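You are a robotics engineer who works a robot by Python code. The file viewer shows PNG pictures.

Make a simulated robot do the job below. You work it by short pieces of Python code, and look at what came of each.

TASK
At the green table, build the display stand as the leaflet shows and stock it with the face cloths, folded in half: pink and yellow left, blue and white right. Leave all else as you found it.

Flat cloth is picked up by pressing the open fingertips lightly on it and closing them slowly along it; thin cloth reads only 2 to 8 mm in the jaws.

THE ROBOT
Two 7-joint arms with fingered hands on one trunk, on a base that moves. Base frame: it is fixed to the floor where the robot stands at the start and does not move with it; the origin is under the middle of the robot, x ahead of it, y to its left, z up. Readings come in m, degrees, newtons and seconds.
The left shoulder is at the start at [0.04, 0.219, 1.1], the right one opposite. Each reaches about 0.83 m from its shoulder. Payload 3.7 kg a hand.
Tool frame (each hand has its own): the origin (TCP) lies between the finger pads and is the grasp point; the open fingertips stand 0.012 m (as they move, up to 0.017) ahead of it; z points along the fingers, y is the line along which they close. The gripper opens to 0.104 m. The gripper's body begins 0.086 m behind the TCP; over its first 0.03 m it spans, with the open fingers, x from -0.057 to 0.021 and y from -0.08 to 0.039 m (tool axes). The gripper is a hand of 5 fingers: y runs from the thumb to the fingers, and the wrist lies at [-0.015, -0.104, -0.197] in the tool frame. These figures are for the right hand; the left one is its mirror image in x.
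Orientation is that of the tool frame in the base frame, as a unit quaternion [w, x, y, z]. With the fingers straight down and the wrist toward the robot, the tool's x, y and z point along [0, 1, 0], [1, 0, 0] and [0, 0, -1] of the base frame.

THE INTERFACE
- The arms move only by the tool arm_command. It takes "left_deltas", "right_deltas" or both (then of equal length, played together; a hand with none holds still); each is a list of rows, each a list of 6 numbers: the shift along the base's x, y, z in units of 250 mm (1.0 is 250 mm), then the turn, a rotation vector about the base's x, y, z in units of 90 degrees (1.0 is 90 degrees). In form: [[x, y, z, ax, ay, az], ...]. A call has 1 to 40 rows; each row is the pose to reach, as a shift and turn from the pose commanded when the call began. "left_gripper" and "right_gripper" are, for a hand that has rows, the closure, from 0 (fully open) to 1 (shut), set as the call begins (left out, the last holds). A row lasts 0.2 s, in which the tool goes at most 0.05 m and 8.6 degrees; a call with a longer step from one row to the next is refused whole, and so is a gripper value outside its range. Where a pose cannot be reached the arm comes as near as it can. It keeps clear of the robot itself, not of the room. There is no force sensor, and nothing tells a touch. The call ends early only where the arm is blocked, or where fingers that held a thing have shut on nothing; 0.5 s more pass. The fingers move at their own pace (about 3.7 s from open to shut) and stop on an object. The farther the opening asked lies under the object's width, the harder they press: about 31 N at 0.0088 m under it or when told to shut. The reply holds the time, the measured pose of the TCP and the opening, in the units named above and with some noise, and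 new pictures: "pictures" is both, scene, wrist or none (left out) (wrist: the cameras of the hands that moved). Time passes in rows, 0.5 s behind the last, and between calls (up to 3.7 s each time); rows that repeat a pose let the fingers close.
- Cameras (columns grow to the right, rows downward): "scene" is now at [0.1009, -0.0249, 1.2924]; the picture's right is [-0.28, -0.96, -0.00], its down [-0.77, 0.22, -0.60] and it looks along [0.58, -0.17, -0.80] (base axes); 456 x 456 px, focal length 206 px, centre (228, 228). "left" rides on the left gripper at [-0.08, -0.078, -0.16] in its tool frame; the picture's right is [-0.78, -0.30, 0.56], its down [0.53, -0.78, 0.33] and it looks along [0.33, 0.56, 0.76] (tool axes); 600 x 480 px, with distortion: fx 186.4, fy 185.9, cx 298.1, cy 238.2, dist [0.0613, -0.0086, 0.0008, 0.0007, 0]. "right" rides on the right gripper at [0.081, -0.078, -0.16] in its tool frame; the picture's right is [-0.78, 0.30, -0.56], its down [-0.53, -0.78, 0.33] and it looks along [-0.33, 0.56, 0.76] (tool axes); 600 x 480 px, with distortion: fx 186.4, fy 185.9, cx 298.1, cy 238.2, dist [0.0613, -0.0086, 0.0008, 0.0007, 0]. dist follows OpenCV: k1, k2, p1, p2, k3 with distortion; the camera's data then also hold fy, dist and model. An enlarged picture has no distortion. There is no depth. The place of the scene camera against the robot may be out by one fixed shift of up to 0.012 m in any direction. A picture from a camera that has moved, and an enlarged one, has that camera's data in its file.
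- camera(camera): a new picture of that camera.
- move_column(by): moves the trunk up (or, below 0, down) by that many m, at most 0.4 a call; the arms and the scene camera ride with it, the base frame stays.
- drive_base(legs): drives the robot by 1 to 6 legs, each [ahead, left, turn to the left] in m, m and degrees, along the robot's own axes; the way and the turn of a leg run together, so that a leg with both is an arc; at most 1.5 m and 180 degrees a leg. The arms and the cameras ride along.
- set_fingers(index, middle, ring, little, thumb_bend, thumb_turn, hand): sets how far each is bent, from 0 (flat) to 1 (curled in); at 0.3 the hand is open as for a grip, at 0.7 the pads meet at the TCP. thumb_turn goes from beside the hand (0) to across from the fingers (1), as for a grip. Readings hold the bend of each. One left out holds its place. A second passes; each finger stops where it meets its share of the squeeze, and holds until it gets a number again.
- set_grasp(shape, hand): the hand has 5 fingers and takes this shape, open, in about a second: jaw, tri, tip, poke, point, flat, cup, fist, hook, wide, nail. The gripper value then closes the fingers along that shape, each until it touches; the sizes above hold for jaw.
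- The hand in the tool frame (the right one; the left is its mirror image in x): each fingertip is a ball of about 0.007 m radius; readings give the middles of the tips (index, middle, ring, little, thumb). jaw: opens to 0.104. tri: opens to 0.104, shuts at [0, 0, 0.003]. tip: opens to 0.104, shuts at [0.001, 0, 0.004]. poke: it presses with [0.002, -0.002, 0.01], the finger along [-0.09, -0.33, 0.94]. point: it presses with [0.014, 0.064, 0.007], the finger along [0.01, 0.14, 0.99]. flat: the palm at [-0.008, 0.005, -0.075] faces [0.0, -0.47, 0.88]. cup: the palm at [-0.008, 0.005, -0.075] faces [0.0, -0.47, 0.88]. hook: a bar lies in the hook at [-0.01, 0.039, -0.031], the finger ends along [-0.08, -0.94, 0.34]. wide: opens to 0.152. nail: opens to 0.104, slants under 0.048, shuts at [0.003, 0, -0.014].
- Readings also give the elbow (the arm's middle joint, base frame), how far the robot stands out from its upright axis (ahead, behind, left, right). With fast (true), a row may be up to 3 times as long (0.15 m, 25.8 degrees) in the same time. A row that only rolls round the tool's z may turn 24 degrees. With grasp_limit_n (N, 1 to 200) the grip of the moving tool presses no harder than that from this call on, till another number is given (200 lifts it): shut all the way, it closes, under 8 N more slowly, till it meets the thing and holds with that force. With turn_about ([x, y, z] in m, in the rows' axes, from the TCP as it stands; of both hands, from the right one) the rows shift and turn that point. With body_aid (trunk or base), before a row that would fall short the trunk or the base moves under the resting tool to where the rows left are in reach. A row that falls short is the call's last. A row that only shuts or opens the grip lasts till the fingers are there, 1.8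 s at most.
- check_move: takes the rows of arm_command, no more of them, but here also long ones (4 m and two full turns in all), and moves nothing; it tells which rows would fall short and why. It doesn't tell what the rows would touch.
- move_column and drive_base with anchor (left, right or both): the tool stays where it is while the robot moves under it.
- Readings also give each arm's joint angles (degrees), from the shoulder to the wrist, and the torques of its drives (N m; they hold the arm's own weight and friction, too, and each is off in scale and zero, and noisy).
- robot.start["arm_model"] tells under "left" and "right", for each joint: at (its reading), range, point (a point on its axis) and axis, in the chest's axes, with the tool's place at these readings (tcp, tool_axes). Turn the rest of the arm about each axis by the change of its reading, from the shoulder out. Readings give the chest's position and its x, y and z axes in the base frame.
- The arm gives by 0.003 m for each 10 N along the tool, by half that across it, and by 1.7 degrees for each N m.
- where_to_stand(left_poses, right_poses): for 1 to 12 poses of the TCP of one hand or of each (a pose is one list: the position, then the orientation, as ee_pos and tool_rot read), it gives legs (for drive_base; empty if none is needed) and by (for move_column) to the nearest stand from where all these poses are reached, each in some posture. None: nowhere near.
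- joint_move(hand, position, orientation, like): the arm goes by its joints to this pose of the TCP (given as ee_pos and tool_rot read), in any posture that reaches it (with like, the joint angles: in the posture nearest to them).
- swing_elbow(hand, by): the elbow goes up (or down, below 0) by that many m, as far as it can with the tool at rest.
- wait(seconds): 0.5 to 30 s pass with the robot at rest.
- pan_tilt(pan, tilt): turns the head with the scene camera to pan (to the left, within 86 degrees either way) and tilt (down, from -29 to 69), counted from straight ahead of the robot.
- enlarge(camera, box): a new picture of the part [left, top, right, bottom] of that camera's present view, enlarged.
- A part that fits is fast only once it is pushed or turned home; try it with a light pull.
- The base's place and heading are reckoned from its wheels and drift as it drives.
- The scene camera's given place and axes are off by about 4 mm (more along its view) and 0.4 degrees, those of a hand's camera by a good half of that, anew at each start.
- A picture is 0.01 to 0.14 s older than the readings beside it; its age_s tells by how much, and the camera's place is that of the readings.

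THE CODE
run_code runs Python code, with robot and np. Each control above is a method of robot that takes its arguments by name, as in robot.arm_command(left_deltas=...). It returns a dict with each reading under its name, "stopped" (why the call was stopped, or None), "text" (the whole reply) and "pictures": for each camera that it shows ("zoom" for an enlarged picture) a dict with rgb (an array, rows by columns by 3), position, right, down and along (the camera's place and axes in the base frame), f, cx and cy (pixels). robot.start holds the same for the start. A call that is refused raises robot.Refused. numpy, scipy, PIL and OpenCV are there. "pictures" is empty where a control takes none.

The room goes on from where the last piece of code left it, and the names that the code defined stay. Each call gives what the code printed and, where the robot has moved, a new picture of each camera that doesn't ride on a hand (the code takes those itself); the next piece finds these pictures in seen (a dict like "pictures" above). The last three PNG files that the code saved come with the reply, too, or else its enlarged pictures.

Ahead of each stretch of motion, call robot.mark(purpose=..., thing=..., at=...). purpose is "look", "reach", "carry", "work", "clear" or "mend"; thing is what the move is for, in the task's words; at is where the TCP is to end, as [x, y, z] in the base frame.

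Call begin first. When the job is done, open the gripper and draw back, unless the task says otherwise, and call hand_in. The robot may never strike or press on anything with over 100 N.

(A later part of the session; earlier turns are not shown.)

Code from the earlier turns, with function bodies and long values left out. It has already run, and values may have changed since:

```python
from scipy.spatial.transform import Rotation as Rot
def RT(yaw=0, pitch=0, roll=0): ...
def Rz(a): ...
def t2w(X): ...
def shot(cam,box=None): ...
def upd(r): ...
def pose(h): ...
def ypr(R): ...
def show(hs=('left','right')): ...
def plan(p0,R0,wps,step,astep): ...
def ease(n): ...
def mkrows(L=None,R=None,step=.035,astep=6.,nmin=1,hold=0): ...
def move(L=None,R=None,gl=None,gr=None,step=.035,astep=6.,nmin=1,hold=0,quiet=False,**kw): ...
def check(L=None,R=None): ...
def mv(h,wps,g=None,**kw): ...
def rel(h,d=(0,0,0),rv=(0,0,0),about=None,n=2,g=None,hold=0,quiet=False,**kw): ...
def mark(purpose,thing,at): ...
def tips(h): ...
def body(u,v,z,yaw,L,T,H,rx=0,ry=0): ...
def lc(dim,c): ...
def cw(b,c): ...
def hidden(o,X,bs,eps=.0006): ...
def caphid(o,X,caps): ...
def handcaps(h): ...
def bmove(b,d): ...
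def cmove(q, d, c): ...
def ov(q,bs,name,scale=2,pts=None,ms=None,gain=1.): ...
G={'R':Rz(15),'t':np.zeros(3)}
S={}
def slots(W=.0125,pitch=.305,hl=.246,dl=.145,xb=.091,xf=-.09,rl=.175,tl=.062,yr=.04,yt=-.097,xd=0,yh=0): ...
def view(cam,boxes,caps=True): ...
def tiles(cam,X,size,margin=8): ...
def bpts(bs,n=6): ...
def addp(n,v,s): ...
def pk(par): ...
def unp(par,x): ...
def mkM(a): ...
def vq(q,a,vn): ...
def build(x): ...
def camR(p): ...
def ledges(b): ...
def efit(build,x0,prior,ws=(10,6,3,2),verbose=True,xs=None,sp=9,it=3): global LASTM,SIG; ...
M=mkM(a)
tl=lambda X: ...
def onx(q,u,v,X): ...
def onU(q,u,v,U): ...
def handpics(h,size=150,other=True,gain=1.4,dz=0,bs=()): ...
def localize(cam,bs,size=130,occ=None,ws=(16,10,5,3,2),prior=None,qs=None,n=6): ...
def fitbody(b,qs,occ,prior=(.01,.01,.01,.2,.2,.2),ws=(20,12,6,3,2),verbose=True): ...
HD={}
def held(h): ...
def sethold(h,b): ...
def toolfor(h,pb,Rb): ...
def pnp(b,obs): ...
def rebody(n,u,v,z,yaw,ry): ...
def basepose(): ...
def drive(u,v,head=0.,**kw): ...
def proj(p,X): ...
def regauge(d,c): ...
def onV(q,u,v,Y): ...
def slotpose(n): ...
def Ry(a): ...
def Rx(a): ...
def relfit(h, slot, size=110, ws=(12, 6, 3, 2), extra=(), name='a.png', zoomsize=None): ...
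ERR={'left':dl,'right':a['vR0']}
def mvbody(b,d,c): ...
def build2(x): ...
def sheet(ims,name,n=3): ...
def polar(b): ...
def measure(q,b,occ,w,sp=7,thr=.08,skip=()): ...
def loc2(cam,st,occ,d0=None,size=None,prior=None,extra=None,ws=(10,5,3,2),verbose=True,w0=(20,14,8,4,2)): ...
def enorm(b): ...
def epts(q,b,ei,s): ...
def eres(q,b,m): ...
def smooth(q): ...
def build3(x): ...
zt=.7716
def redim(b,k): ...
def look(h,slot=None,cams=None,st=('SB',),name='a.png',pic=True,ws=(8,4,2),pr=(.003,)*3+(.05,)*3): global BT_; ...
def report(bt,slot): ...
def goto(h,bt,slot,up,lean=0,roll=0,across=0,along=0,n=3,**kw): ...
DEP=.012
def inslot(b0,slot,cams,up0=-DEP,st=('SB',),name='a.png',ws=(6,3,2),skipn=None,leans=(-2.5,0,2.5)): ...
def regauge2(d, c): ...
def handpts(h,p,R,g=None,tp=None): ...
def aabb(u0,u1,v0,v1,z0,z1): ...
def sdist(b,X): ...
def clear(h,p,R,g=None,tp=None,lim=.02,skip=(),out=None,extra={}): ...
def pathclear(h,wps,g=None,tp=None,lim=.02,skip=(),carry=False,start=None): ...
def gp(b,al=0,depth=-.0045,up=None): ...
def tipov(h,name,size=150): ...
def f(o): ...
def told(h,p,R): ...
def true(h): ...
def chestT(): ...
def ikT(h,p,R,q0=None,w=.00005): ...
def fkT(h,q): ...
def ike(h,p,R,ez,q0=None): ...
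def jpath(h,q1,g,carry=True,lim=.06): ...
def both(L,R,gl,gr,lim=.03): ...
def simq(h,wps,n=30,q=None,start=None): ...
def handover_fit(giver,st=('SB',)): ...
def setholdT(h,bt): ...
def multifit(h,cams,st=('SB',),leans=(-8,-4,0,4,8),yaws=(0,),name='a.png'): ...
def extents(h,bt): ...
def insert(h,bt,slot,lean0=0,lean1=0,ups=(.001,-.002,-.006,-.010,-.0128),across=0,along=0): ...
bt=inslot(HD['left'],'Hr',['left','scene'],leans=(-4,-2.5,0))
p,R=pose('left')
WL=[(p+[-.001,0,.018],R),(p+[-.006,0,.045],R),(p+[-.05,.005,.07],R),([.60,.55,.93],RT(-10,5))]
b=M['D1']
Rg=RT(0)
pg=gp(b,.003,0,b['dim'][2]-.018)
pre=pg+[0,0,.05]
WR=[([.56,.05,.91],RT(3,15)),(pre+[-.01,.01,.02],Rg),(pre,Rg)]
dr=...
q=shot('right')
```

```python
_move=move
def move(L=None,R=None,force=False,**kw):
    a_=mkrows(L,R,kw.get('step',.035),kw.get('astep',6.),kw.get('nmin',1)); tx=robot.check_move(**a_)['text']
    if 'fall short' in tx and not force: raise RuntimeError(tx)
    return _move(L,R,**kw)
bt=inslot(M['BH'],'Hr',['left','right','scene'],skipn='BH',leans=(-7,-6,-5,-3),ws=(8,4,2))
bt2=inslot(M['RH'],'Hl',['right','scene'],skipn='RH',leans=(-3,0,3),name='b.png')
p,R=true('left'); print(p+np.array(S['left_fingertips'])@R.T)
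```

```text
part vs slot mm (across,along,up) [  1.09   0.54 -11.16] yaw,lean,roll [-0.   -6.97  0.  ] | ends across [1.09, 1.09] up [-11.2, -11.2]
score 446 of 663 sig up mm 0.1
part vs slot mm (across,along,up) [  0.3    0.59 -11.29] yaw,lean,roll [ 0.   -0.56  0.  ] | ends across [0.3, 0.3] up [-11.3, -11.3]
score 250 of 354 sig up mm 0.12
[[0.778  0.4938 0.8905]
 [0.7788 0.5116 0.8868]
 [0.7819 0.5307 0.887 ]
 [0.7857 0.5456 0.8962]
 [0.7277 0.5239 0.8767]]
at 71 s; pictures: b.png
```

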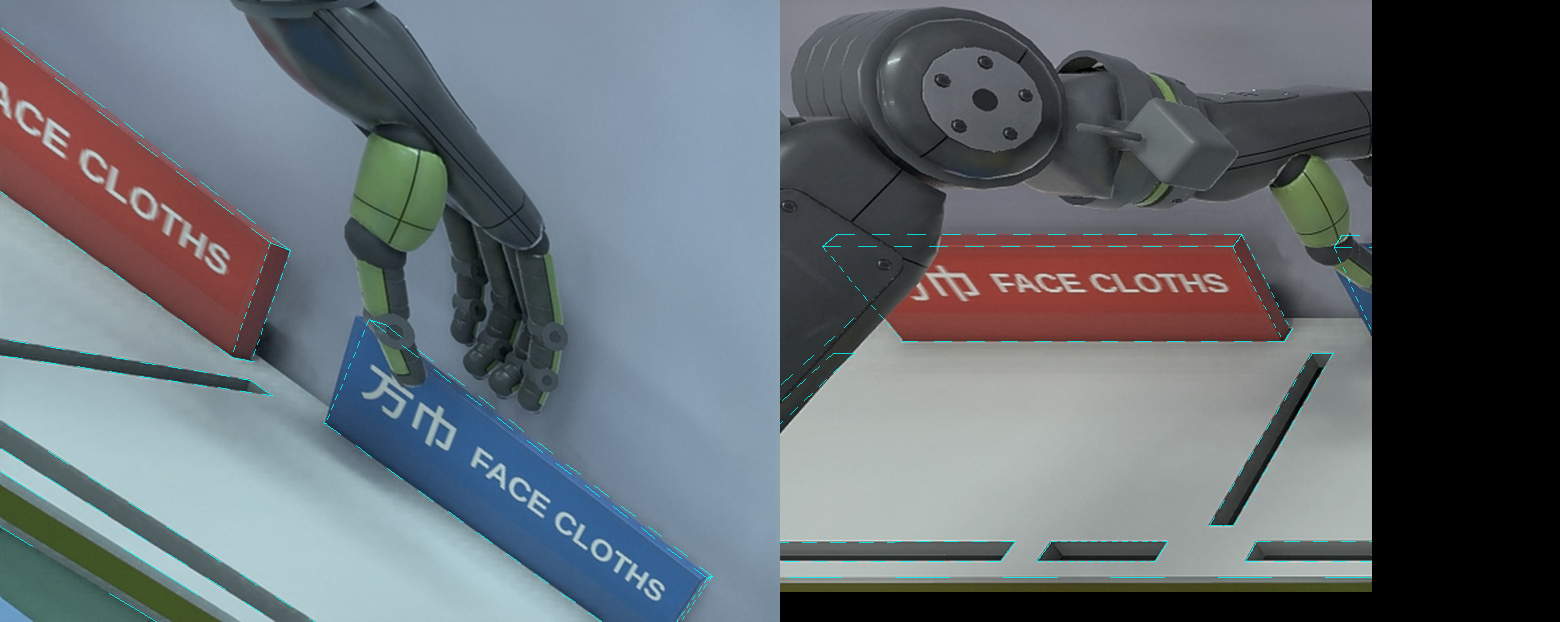

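```python
M['BH']=bt
Rp=RT(-3,12); tipT=np.array([.770,.50,.855]); pp=tipT-Rp@np.array([.0105,.0596,.0045]); pp_,Rp_=told('left',pp,Rp)
p,R=pose('left'); WL=[(p+[-.045,0,.005],R),(pp_+[-.04,0,.02],Rp_),(pp_+[-.022,0,0],Rp_)]
WR=[([.56,.17,.915],RT(6,22)),([.585,.04,.90],RT(3,10)),(pre+[-.008,.01,.015],Rg),(pre,Rg)]; simq('right',WR); pathclear('right',WR,.3,lim=.03)
pathclear('left',WL[:1],tp=S['left_fingertips'],lim=.03); pathclear('left',WL[1:],0,lim=.03,start=WL[0])
mark('mend','blue header',pp_)
move(L=WL,R=WR,gl=0.,gr=.66,step=.03); print(S['left_width'])
loc2('left',[M['SB']],list(M.values())); p,R=true('left'); print(p+np.array(S['left_fingertips'])@R.T)
dr,Vr=loc2('right',[M[n] for n in('D1','R2','D3','BT','SB','RT')],list(M.values()),d0=np.zeros(6),prior=[.006]*3+[.01]*3)
q=shot('right'); ov(cmove(q,dr,q['tool'][0]),list(M.values()),'a.png',gain=1.3)
```

```text
right end q [ 46.  60. -35. 111.  54. -81.  35.] elbow [ 0.28 -0.25  0.96] min elbow z 0.89
clearance mm {}
clearance mm {'BH': (11.0, 'f1', 0.0), 'wall': (14.8, 'f3', 0.0)}
clearance mm {'BH': (14.8, 'f1', 1.0)}
left T [0.6844 0.4861 0.851 ] ypr [-3.01 11.92  0.07] w 0.1014 q [56.4, 52.8, -52.6, 107.0, 40.0, -68.0, 45.1] elbow [0.33 0.7  0.96]
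right T [ 0.6159 -0.0845  0.8577] ypr [-0.2  -0.41  0.02] w 0.0365 q [46.0, 59.7, -33.9, 110.6, 53.7, -81.6, 34.9] elbow [ 0.28 -0.25  0.95]
0.1014
edge fit: n 1994 median px 0.43 inl 0.84
left true-told mm [ 3.2  6.  -4.4] deg [-0.22  0.13  0.07] sig [0.03 0.04 0.03]
[[0.7447 0.4835 0.8551]
 [0.7462 0.4997 0.8552]
 [0.7468 0.517  0.8591]
 [0.741  0.5324 0.8757]
 [0.6303 0.4944 0.8323]]
edge fit: n 1235 median px 0.27 inl 0.97
right true-told mm [ 2.4 -2.1 -4. ] deg [-0.26  0.4   0.39] sig [0.05 0.07 0.16]
at 75 s; pictures: scene, a.png
```

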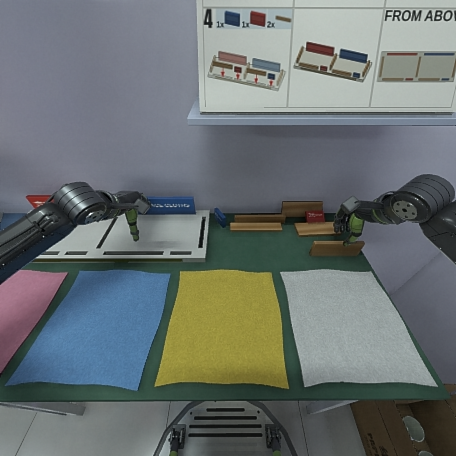

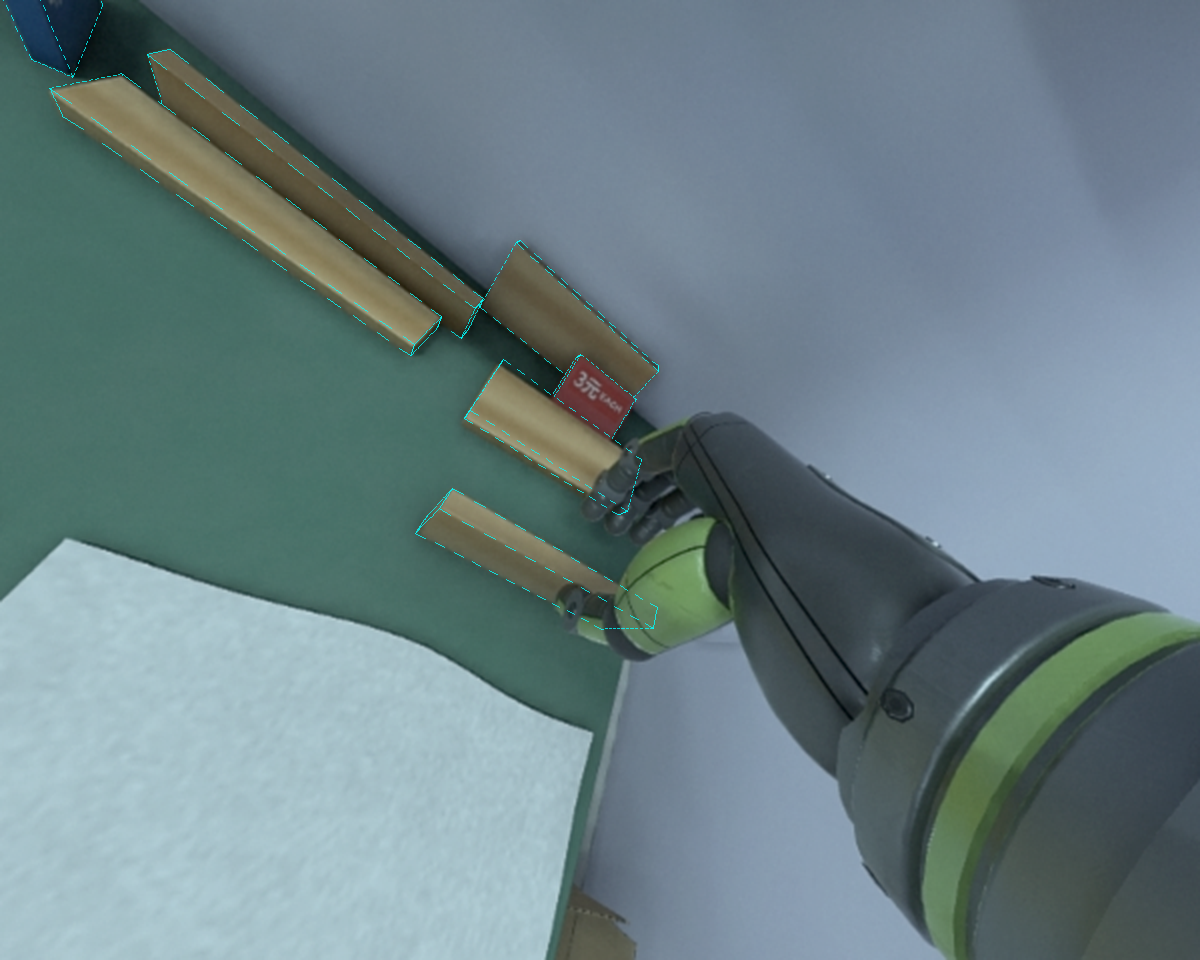

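```python
p,R=pose('left'); pt,Rt=told('right',pg,Rg); print(clear('right',pg,Rg,tp=S['right_fingertips']))
move(L=[(p+[.012,0,0],R),(p+[.022,0,0],R)],R=[(pt+[0,0,.028],Rt),(pt,Rt)],step=.009,hold=1)
mark('clear','blue header',[.58,.52,.92])
move(L=[(p+[-.01,0,.005],R),([.58,.52,.92],RT(-3,5))],gl=.55,quiet=True)
bt=inslot(M['BH'],'Hr',['left','scene'],skipn='BH',leans=(-5,-2,0,2),ws=(8,4,2),name='b.png')
dr,Vr=loc2('right',[M[n] for n in('D1','R2','D3','BT','RT')],list(M.values()))
p,R=true('right'); print((p+np.array(S['right_fingertips'])@R.T-M['D1']['p'])@M['D1']['R'])
q=shot('right'); ov(cmove(q,dr,q['tool'][0]),list(M.values()),'a.png',gain=1.3)
```

```text
{'D1': (10.1, 'f0')}
left T [0.7063 0.4858 0.8509] ypr [-3.01 11.92  0.07] w 0.1014 q [58.0, 49.9, -52.9, 101.5, 40.3, -66.9, 42.5] elbow [0.34 0.69 0.96]
right T [ 0.6125 -0.0796  0.8131] ypr [-0.04  0.39  0.14] w 0.0365 q [39.2, 60.1, -35.1, 111.6, 48.8, -75.0, 37.2] elbow [ 0.27 -0.25  0.94]
part vs slot mm (across,along,up) [  0.39   0.38 -11.58] yaw,lean,roll [ 0.   -0.63  0.09] | ends across [0.39, 0.39] up [-11.4, -11.8]
score 662 of 751 sig up mm 0.14
edge fit: n 1349 median px 0.45 inl 0.92
right true-told mm [ 2.1 -1.9 -5.7] deg [-0.35  0.26  0.36] sig [0.07 0.05 0.13]
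[[ 0.0233  0.0109  0.0317]
 [ 0.0244 -0.0056  0.032 ]
 [ 0.0251 -0.0225  0.0349]
 [ 0.028  -0.0388  0.048 ]
 [-0.0255  0.0043  0.0337]]
at 79 s; pictures: scene, b.png, a.png
```

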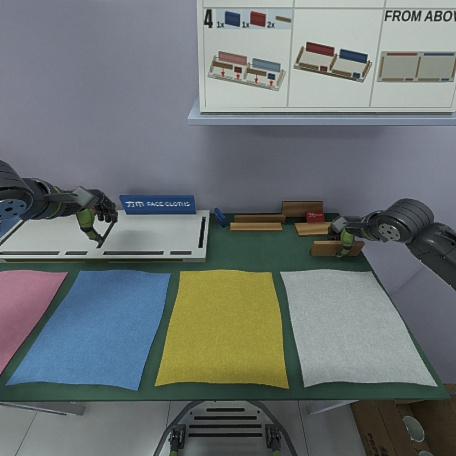

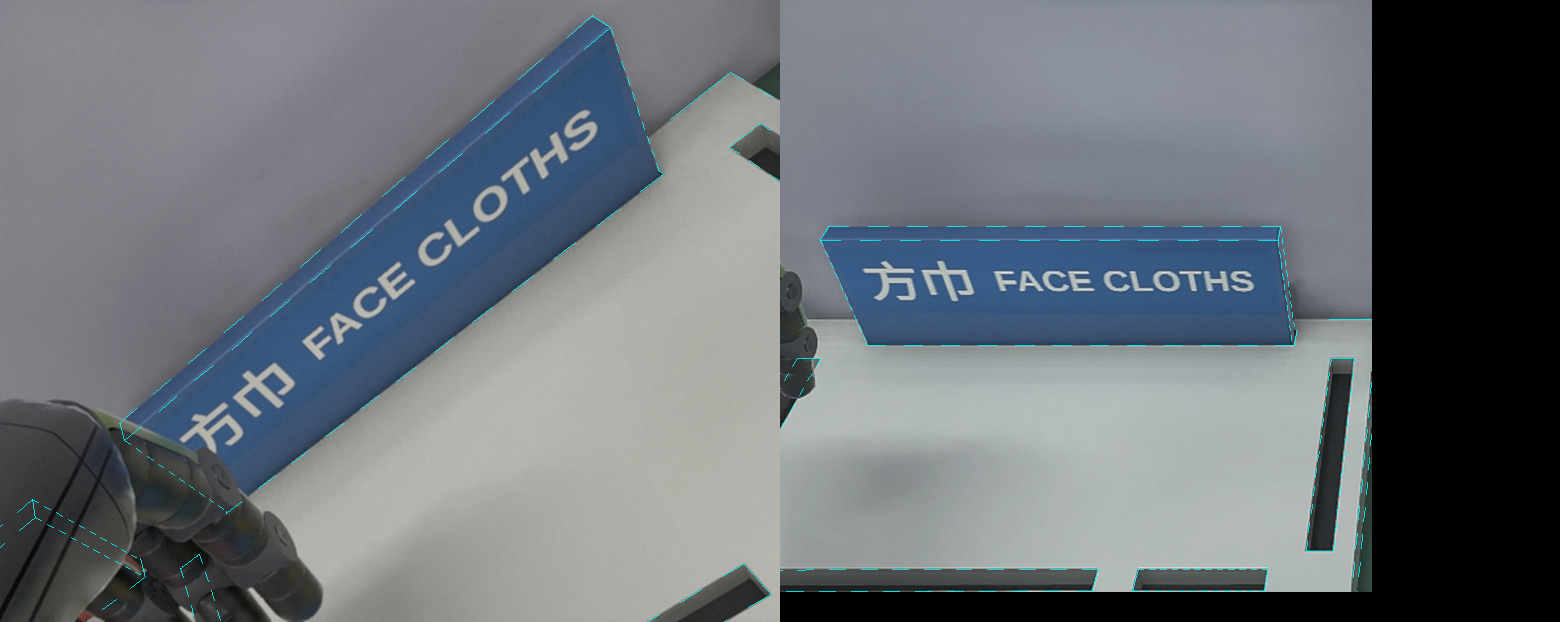

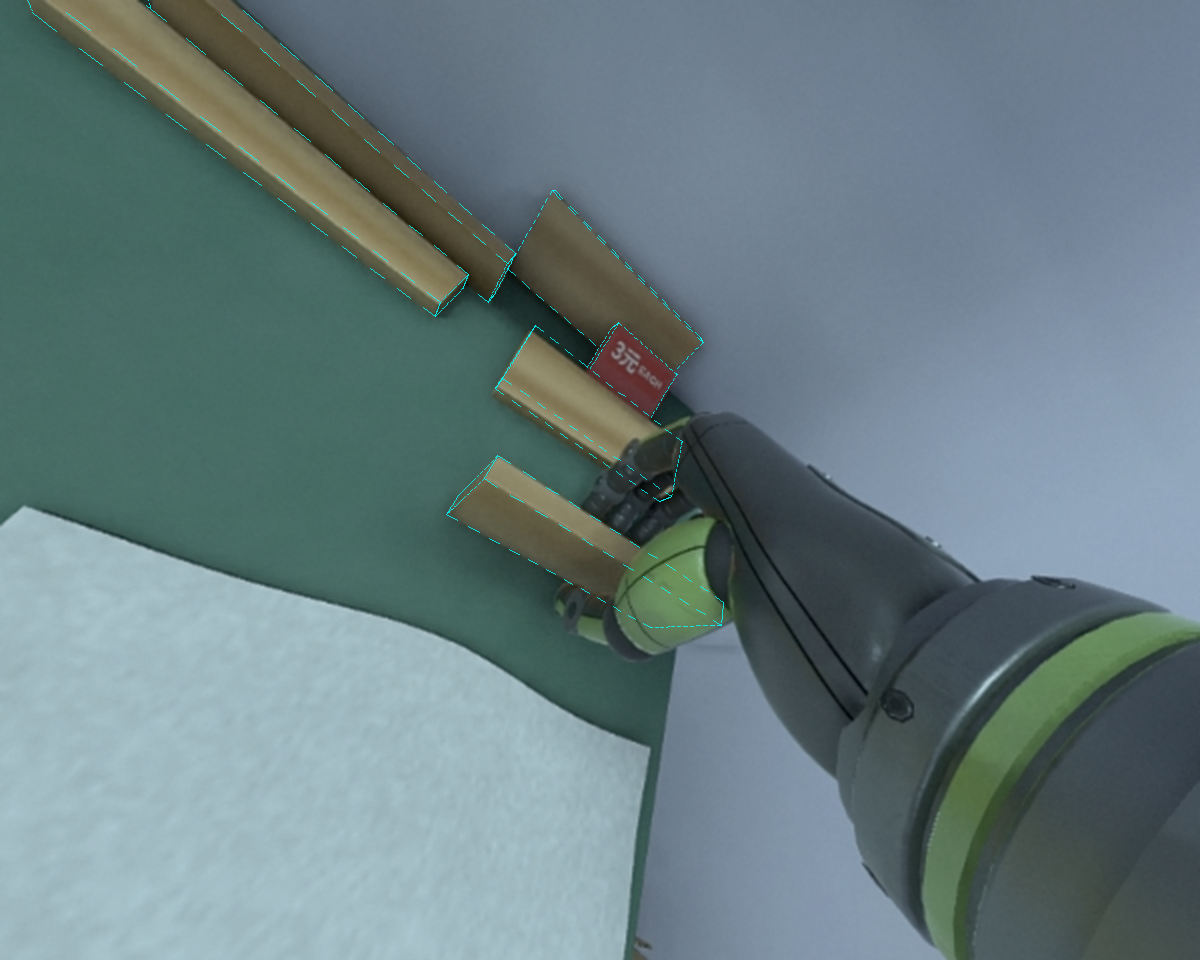

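```python
M['BH']=dict(M['BH'],p=slotpose('Hr')[0]-[0,0,DEP],R=slotpose('Hr')[1])
def grip(h,n,g=1.,lim=18,d=(0,0,0)):
    mark('reach',NAMES.get(n,n),pose(h)[0]); rel(h,d,n=1,g=g,grasp_limit_n=lim,quiet=True); w=S[h+'_width']
    b=M.pop(n); setholdT(h,b); print('t',S['t'],'width',w,S[h+'_bend'])
NAMES={'D1':'divider','D2':'divider','D3':'divider','R1':'front rail','R2':'front rail','RT':'red price tag','BT':'blue price tag'}
grip('right','D1',d=(.0005,0,0))
r=upd(robot.wait(seconds=.5)); print(S['right_width'],np.array(S['right_fingertips']))
bt=multifit('right',['right','scene'],('R2','D3','RT','BT'),leans=(-4,0,4),yaws=(-4,0,4))
p,R=true('right'); print((p+np.array(S['right_fingertips'])@R.T-bt['p'])@bt['R'])
```

```text
t 81.3 width 0.0046 [0.7, 0.7, 0.71, 0.71, 0.63, 1.0]
0.0045 [[ 0.005   0.0064  0.0045]
 [-0.0127  0.0038  0.004 ]
 [-0.0272  0.0052 -0.0016]
 [-0.0422  0.0015 -0.0128]
 [ 0.0006 -0.0158  0.0024]]
score 290 382 in hand [-4.1 -4.8 34.3] [-9.55  3.    0.13]
[[ 0.008   0.0109  0.0302]
 [ 0.0083 -0.007   0.0308]
 [ 0.0118 -0.0211  0.0366]
 [ 0.01   -0.0364  0.0478]
 [-0.0133  0.0029  0.0312]]
at 82 s; pictures: scene, a.png
```

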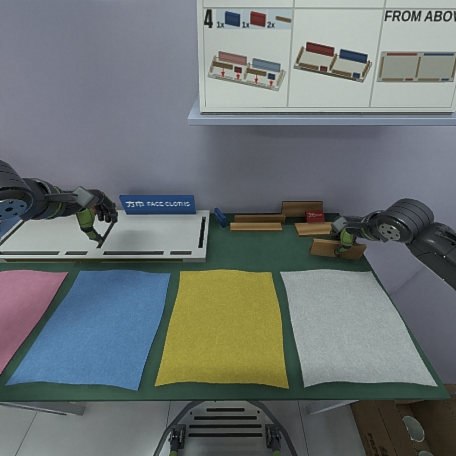

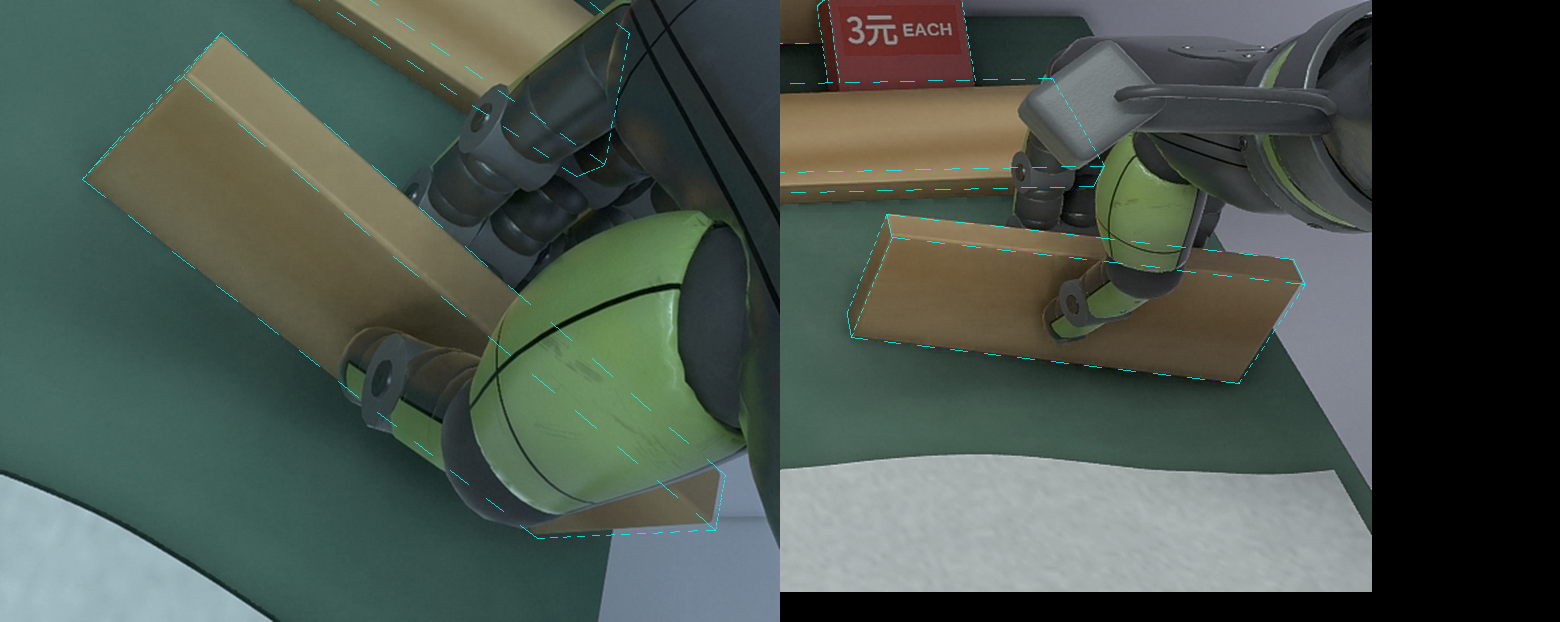

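```python
p,R=pose('right'); mark('carry','divider',[.60,0,.88])
move(R=[(p+[0,0,.03],R),(p+[-.015,.03,.075],Rz(15)@R)],step=.03)
r=drive(.13,.32,0)
def relocate(ref=None):
    prev=ERR['scene'].copy(); occ=list(M.values())+[mvbody(held(h),ERR[h],pose(h)[0]) for h in HD]
    full=view('scene',[None]); c=np.array(full[0]['position']); st=[M['SB']]+[M[n] for n in('RH','BH') if n in M]
    d=efit(lambda d:[(cmove(full[0],d,c),st,occ)],prev,[.01]*3+[.012]*3,ws=(8,6,4,2),sp=5,verbose=False)
    d,_=loc2('scene',st,occ,d0=d,prior=[.008]*3+[.01]*3)
    dd=d-prev; dd[2:5]=0; regauge(dd,c); ERR['scene']=d-dd; print('drift',(dd*1e3).round(1),'base',basepose())
relocate()
def hover(h,slot,flip=0,up=.012,lean=0):
    ps,Rs=slotpose(slot); return told(h,*toolfor(h,ps+[0,0,up],Rs@Rz(flip)@Ry(lean)))
pg,Rg=hover('right','Dr'); print(pg,ypr(Rg))
WR=[([.62,.17,.90],RT(55)),(pg+[-.01,-.015,.035],Rg),(pg,Rg)]; simq('right',WR); pathclear('right',WR,tp=S['right_fingertips'],carry=True,lim=.04); both(None,WR,None,None); check(R=WR)
```

```text
right T [ 0.599  -0.0497  0.8883] ypr [15.    0.48  0.33] w 0.0038 q [48.5, 59.7, -31.9, 113.6, 63.5, -81.6, 23.5] elbow [ 0.29 -0.25  0.96]
base (array([0.1224, 0.3269]), np.float64(-0.14863261332107847))
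edge fit: n 2384 median px 0.16 inl 0.98
scene true-told mm [ 0.4  1.  -1.1] deg [-0.2  -0.06 -0.04] sig [0.21 0.27 0.34]
drift [ 0.5  3.3  0.   0.   0.  -0.7] base (array([0.123 , 0.3303]), np.float64(-0.1895116684872864))
[0.6879 0.3192 0.8465] [99.135   3.2099 -0.6547]
right end q [ 70.  10. -49.  55.  87. -88. -63.] elbow [0.47 0.07 0.97] min elbow z 0.95
clearance mm {'shelf': (-0.2, 'wrist', 0.49), 'leaflet': (16.6, 'wrist', 0.55), 'part-BT': (31.8, '', 0.98), 'part-SB': (11.9, '', 1.0), 'part-BH': (27.0, '', 1.0), 'SB': (34.5, 'f0', 1.0), 'part-table': (34.1, '', 1.0)}
{'hands': (254.2, 'f0/palm', 1.0), 'left-part': (288.1, 'f0', 1.0)}
every row is in reach
right fingertips at the last pose, as now bent (base frame): [[0.741, 0.132, 0.843], [0.756, 0.129, 0.843], [0.773, 0.127, 0.848], [0.787, 0.122, 0.859], [0.744, 0.11, 0.843]]
at 85 s; pictures: scene, 1159_zoom.png, 1160_zoom.png, 1161_zoom.png
```

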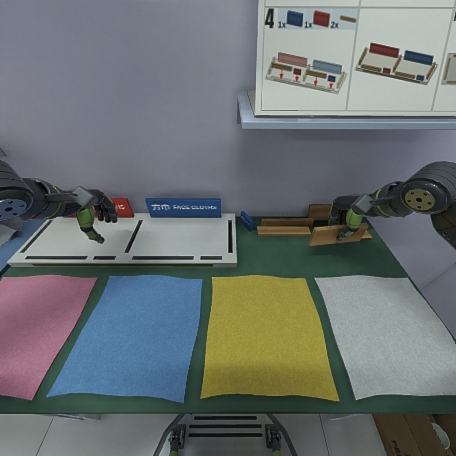

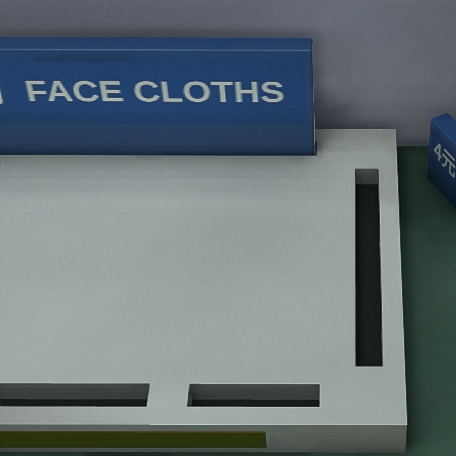

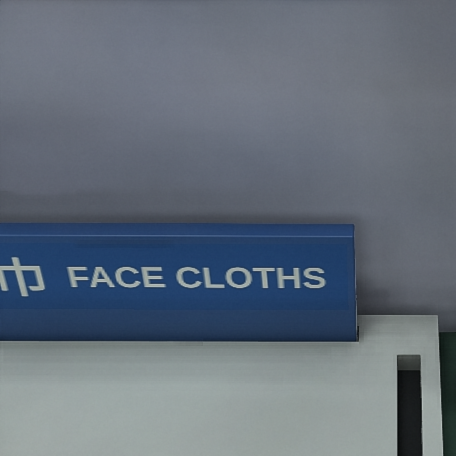

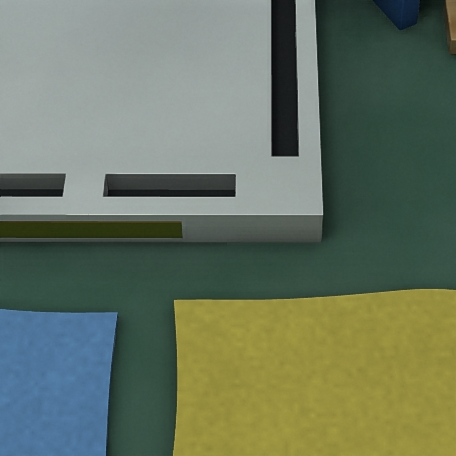

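```python
_handpts=handpts
def handpts(h,p,R,g=None,tp=None):
    X,rr,nm=_handpts(h,p,R,g,tp); m=1 if h=='right' else -1
    return np.r_[X,[p+R@np.array([-.015*m,-.104,-.197])]],np.r_[rr,.075],nm+['wristbig']
WR=[([.575,.13,.865],RT(45)),([.60,.29,.853],RT(90)),(pg+[-.03,0,.004],Rg),(pg,Rg)]; simq('right',WR); pathclear('right',WR,tp=S['right_fingertips'],carry=True,lim=.04)
mark('carry','divider',pg)
move(R=WR,step=.035)
ERR['right']=np.array([.002,0,-.004,0,0,0])
bt=multifit('right',['right','scene'],('SB','BH'),leans=(-3,0,3),yaws=(-3,0,3)); print(ERR['right']); report(bt,'Dr')
```

```text
right end q [ 71.  10. -50.  55.  88. -88. -63.] elbow [0.47 0.07 0.97] min elbow z 0.92
clearance mm {'shelf': (19.1, 'wristbig', 0.0), 'part-SB': (11.9, '', 1.0), 'part-table': (34.1, '', 1.0), 'SB': (34.5, 'f0', 1.0), 'wall': (21.9, 'wristbig', 1.0), 'part-BT': (33.8, '', 1.0), 'part-BH': (27.0, '', 1.0), 'plate1': (32.1, 'wristbig', 1.0)}
right T [0.6884 0.319  0.846 ] ypr [98.98  3.15 -0.85] w 0.0045 q [70.2, 10.2, -48.7, 56.2, 87.2, -88.0, -61.8] elbow [0.47 0.07 0.96]
score 243 292 in hand [-6.9 -3.3 36.1] [-6.98  0.48 -0.96]
[ 0.0025 -0.0011 -0.0047 -0.0143 -0.0006  0.0079]
part vs slot mm (across,along,up) [ 2.4  -3.82 11.52] yaw,lean,roll [ 2.46 -1.93 -1.43] | ends across [-0.6, 5.4] up [9.7, 13.3]
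at 89 s; pictures: scene, a.png
```

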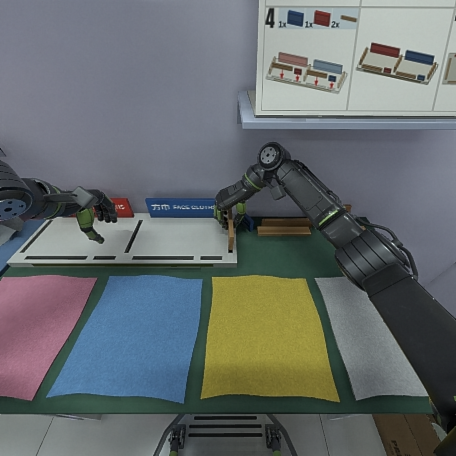

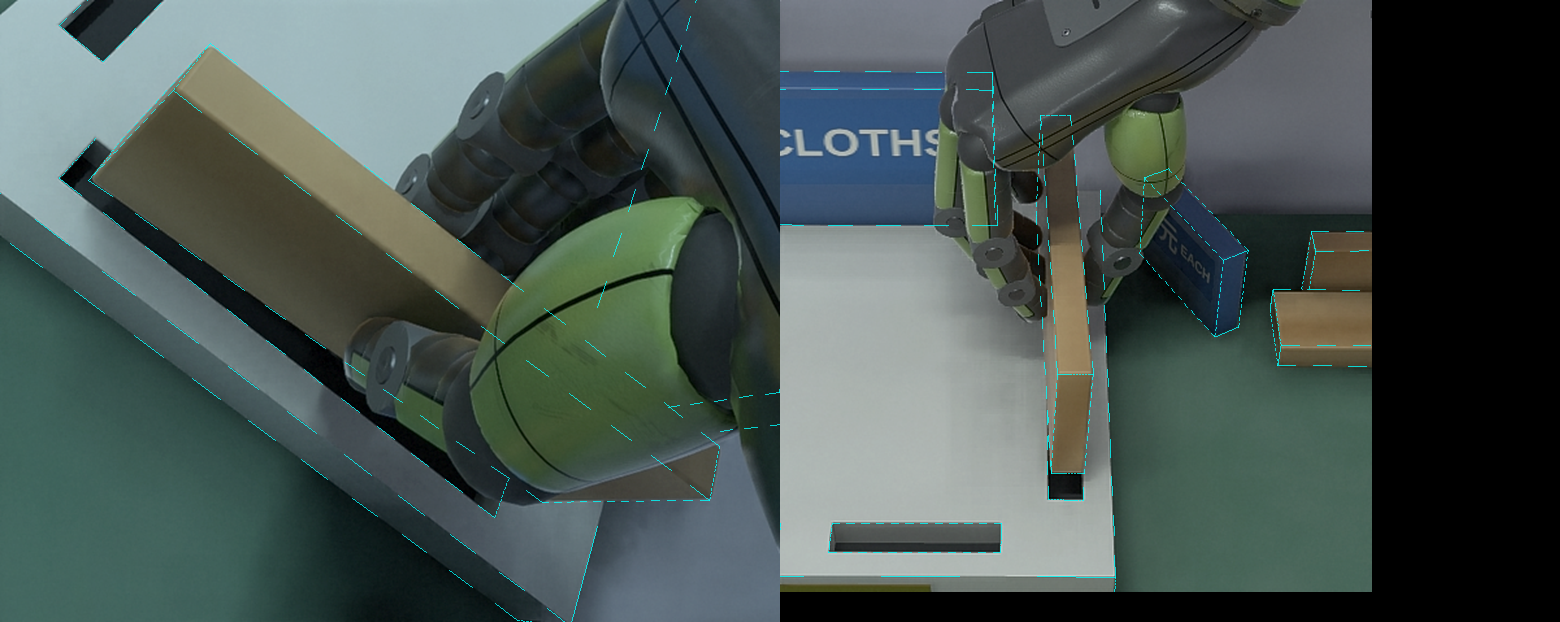

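```python
goto('right',bt,'Dr',.003)
bt=look('right','Dr',st=('SB','BH'),ws=(6,3,2))
```

```text
shift mm [-3.82 -2.4  -8.52] turn [-1.96  1.39 -2.44]
right T [0.6851 0.3181 0.8373] ypr [96.65  1.54  0.92] w 0.0043 q [69.6, 10.3, -49.6, 57.0, 85.9, -87.6, -58.4] elbow [0.47 0.07 0.96]
hand err [ 2.7 -1.1 -4.5] [-0.81 -0.02  0.5 ]
part fit n 262 med 0.23 inl 0.95 sig [0.07 0.09 0.2 ]
in hand [-6.8 -2.9 36.2] [-7.17  0.5  -1.21]
part vs slot mm (across,along,up) [0.39 0.41 2.81] yaw,lean,roll [ 0.02 -0.11 -0.13] | ends across [0.37, 0.41] up [2.6, 3.0]
at 90 s; pictures: scene, a.png
```

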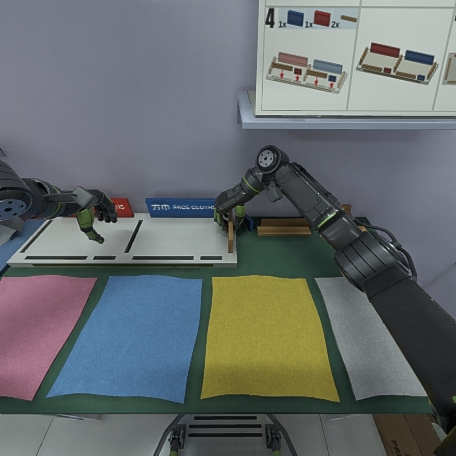

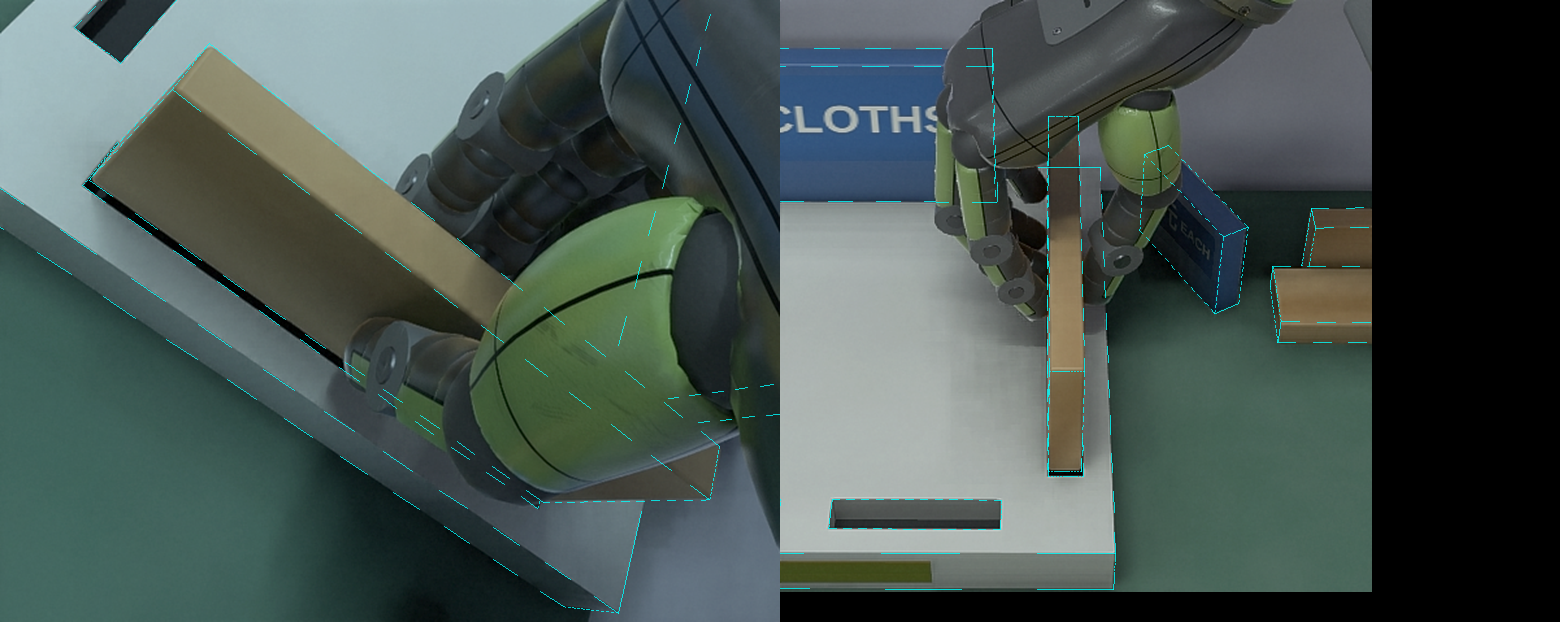

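```python
mark('work','divider',pose('right')[0]+[0,0,-.015])
insert('right',bt,'Dr')
bt=inslot(HD['right'],'Dr',['right','scene'],st=('SB','BH'),leans=(-1.5,0,1.5))
```

```text
torque change [-0.9 -0.6 -0.5 -0.8 -0.2 -0.1 -0.1]
right T [0.6852 0.3175 0.823 ] ypr [96.65  1.66  0.82] w 0.0038 q [68.3, 10.2, -49.8, 56.6, 85.4, -86.6, -59.7] elbow [0.47 0.07 0.96]
part vs slot mm (across,along,up) [ -0.13   0.29 -11.49] yaw,lean,roll [ 0.01 -0.24 -0.22] | ends across [-0.14, -0.11] up [-11.8, -11.2]
part vs slot mm (across,along,up) [ -0.17  -0.21 -11.96] yaw,lean,roll [ 0.   -0.16  0.17] | ends across [-0.17, -0.17] up [-11.8, -12.2]
score 137 of 176 sig up mm 0.25
at 92 s; pictures: scene, a.png
```

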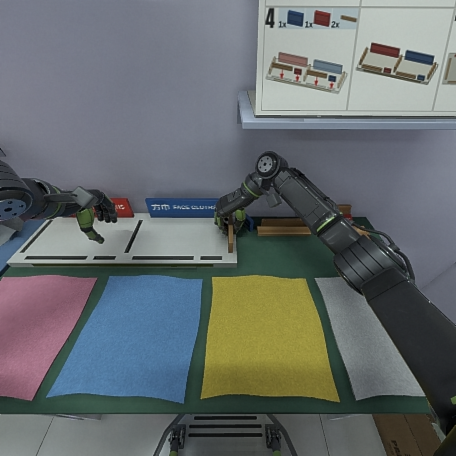

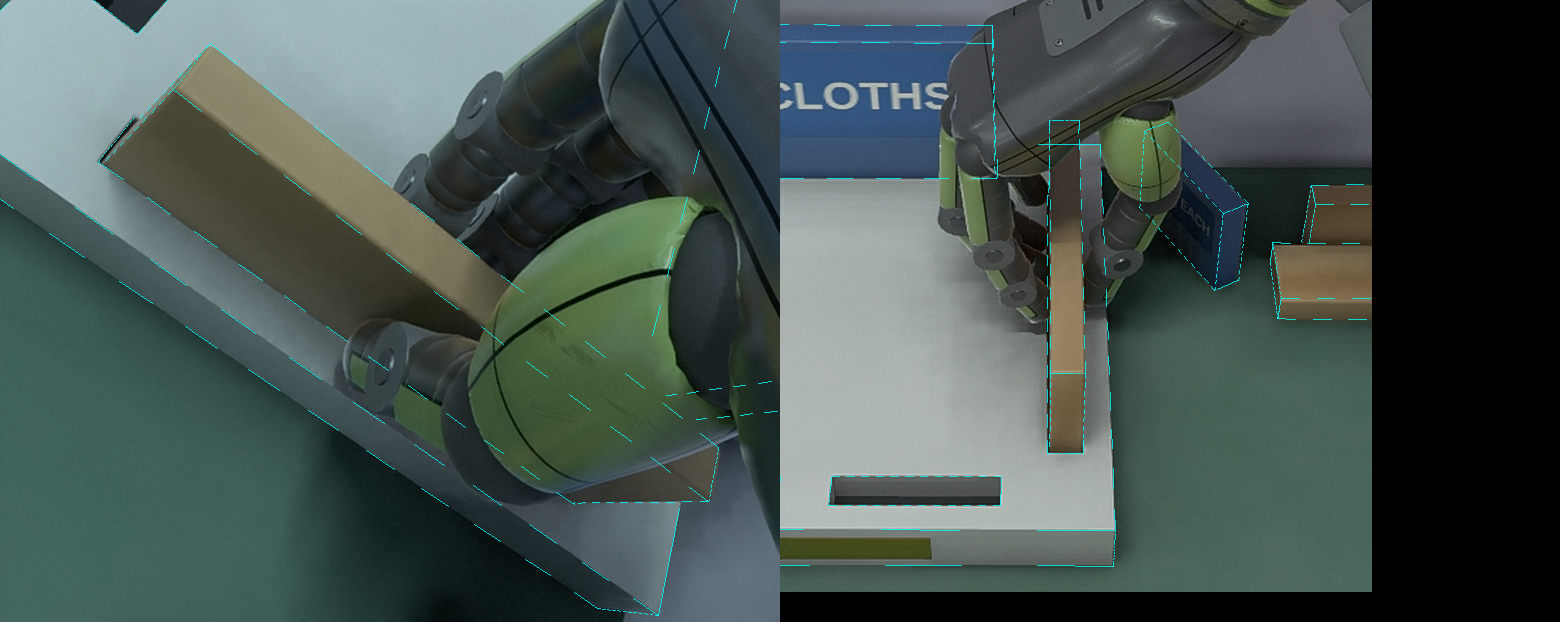

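```python
def seat(h,n,slot,flip=0):
    ps,Rs=slotpose(slot); M[n]=dict(HD.pop(h),p=ps-[0,0,DEP],R=Rs@Rz(flip))
seat('right','D1','Dr'); p,R=pose('right')
mark('clear','divider',p+[-.1,0,.035])
rel('right',n=1,g=.68,quiet=True); print(S['right_width'])
b=M['D2']; Rg=RT(1.5); pg=gp(b,-.053,-.0055); pre=pg+[0,0,.045]
WR=[(p+[-.006,0,.018],R),(p+[-.04,0,.034],R),([.585,.27,.862],RT(80)),([.57,.08,.86],RT(30)),([.66,-.11,.85],RT(3))]
simq('right',WR); pathclear('right',WR,.68,lim=.03)
move(R=WR[:2],step=.025,quiet=True)
mark('reach','divider',pg)
move(R=WR[2:],gr=.30)
dr,Vr=loc2('right',[M[n] for n in('R2','D3','BT','RT','SB')],list(M.values()),prior=[.006]*3+[.01]*3)
_,Vs=loc2('scene',[M['SB'],M['R2'],M['BH']],list(M.values()),extra=bpts([M['D2'],M['R1']]))
def flatfit(n,qs,ws=(16,8,4,2)):
    b0=M[n]; c=b0['p']+b0['R'][:,2]*b0['dim'][2]/2; occ=[M[k] for k in M if k!=n]
    def build(x):
        nb=mvbody(b0,np.r_[x[:3],0,0,x[3]],c); return [(q,[nb],occ+[nb]) for q in qs]
    x=efit(build,np.zeros(4),[.005,.005,.001,.05],ws=ws); M[n]=mvbody(b0,np.r_[x[:3],0,0,x[3]],c); print(n,x.round(4),{k:cw(M[n],k).round(4).tolist() for k in('LFb','RFb','RFt')})
flatfit('D2',Vr+Vs); flatfit('R1',Vr+Vs)
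q=shot('right'); ov(cmove(q,dr,q['tool'][0]),list(M.values()),'a.png',gain=1.3)
inslot(M['D1'],'Dr',['scene'],st=('SB','BH'),skipn='D1',leans=(-4,0,4),name='b.png');
```

```text
0.0334
right end q [ 42.  65. -27.  91.  65. -71.  10.] elbow [ 0.28 -0.17  0.97] min elbow z 0.92
clearance mm {'SB': (11.9, 'f1', 0.0), 'D1': (7.7, 'th', 0.0), 'wall': (23.9, 'wristbig', 0.0), 'shelf': (16.0, 'wristbig', 0.22)}
right T [ 0.6599 -0.1112  0.8493] ypr [3.02 0.18 0.59] w 0.0738 q [42.6, 65.6, -28.0, 91.2, 66.0, -70.0, 10.2] elbow [ 0.28 -0.18  0.97]
edge fit: n 903 median px 0.18 inl 0.96
right true-told mm [ 2.6 -7.2 -4.8] deg [-0.14  0.7   0.47] sig [0.19 0.13 0.28]
edge fit: n 1886 median px 0.15 inl 0.99
scene true-told mm [-0.3 -3.4 -1.3] deg [-0.15 -0.09  0.  ] sig [0.22 0.28 0.38]
edge fit: n 340 median px 0.75 inl 0.65
D2 [-0.005   0.0002 -0.0005  0.0189] {'LFb': [0.6883, 0.0, 0.7836], 'RFb': [0.6947, -0.1426, 0.7836], 'RFt': [0.7497, -0.1401, 0.7836]}
edge fit: n 248 median px 0.46 inl 0.78
R1 [-0.001  -0.0004 -0.0008 -0.0057] {'LFb': [0.7127, 0.2234, 0.7834], 'RFb': [0.7112, 0.05, 0.7834], 'RFt': [0.745, 0.0497, 0.7834]}
part vs slot mm (across,along,up) [ -0.52  -0.04 -11.14] yaw,lean,roll [-0.    0.25 -0.05] | ends across [-0.52, -0.52] up [-11.2, -11.1]
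score 88 of 130 sig up mm 0.56
at 98 s; pictures: scene, a.png, b.png
```

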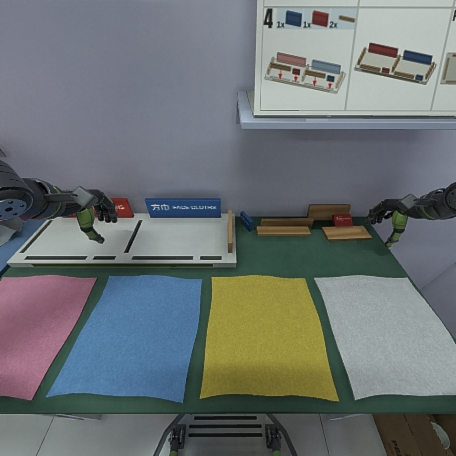

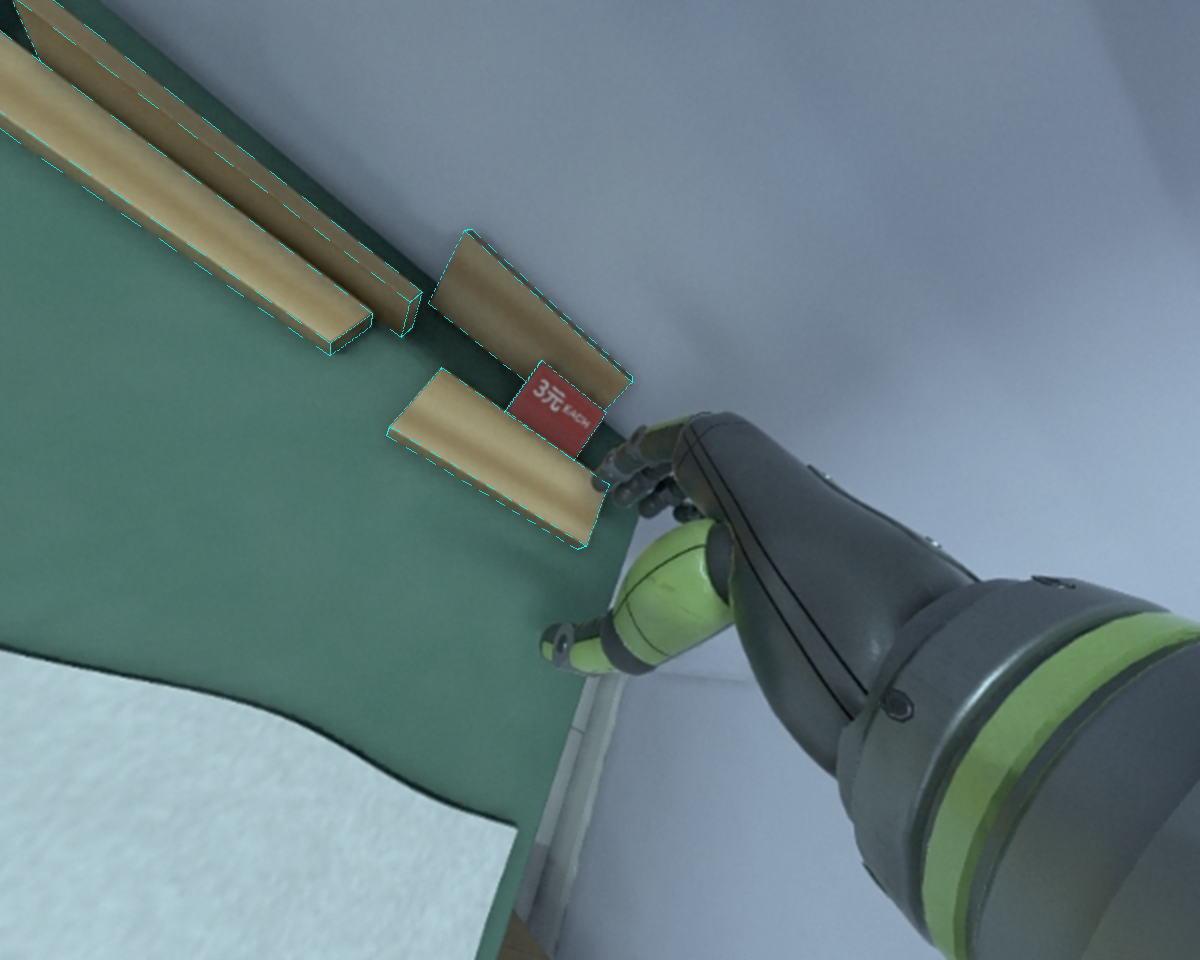

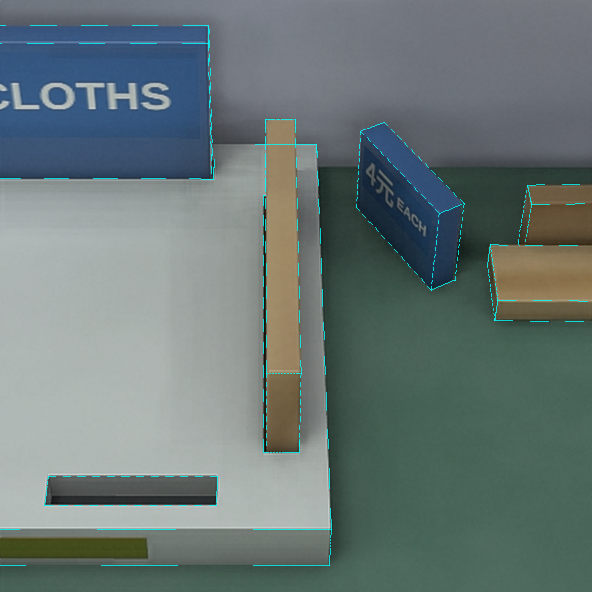

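```python
M['D2']=fitbody(M['D2'],Vr+Vs,[M[k] for k in M if k!='D2'],prior=(.002,)*3+(.03,)*3,ws=(6,3,2)); print({k:cw(M['D2'],k).round(4).tolist() for k in('LFb','RFb','RFt','LFt')})
b=M['D2']; yw=np.degrees(np.arctan2(b['R'][1,2],b['R'][0,2])); Rg=RT(yw); pg=gp(b,-.0545,0); pg[2]=zt+.0135; print(yw,pg,clear('right',pg,Rg,.3))
pt,Rt=told('right',pg+[0,0,.022],Rg)
move(R=[(pt+[-.012,0,.022],Rt),(pt,Rt)],step=.02)
dr,Vr=loc2('right',[M[n] for n in('R2','D3','D2','R1','RT')],list(M.values()))
p,R=true('right'); print((p+np.array(S['right_fingertips'])@R.T-b['p'])@b['R'], p-pg)
handpics('right',200,other=False);
```

```text
edge fit: n 345 median px 0.24 inl 0.96
body p [ 0.692  -0.0714  0.7763] yaw,pitch(top to wall+),roll [-1.05 88.15 -3.9 ] sig mm [0.11 0.06 0.17] [0.16 0.17 0.1 ]
{'LFb': [0.6882, -0.0001, 0.7823], 'RFb': [0.6953, -0.1427, 0.7826], 'RFt': [0.7502, -0.14, 0.7844], 'LFt': [0.7431, 0.0026, 0.7841]}
2.8503290189598274 [ 0.7221 -0.1245  0.7851] {'D2': (7.7, 'th'), 'D3': (16.9, 'f0'), 'RT': (1.9, 'f0'), 'table': (1.6, 'f1')}
right T [ 0.7204 -0.1164  0.8127] ypr [ 2.38  0.84 -0.23] w 0.0738 q [49.1, 54.2, -31.9, 75.0, 59.4, -66.5, 2.9] elbow [ 0.33 -0.14  0.95]
edge fit: n 2079 median px 0.46 inl 0.8
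right true-told mm [ 3.2 -6.9 -5.7] deg [-0.16  0.99  0.76] sig [0.05 0.04 0.09]
[[-0.0233 -0.0468  0.0739]
 [-0.0243 -0.0633  0.0736]
 [-0.0269 -0.0816  0.0739]
 [-0.0411 -0.0967  0.0759]
 [-0.0278 -0.0545 -0.0135]] [0.0015 0.0012 0.0219]
at 101 s; pictures: scene, a.png, c.png
```

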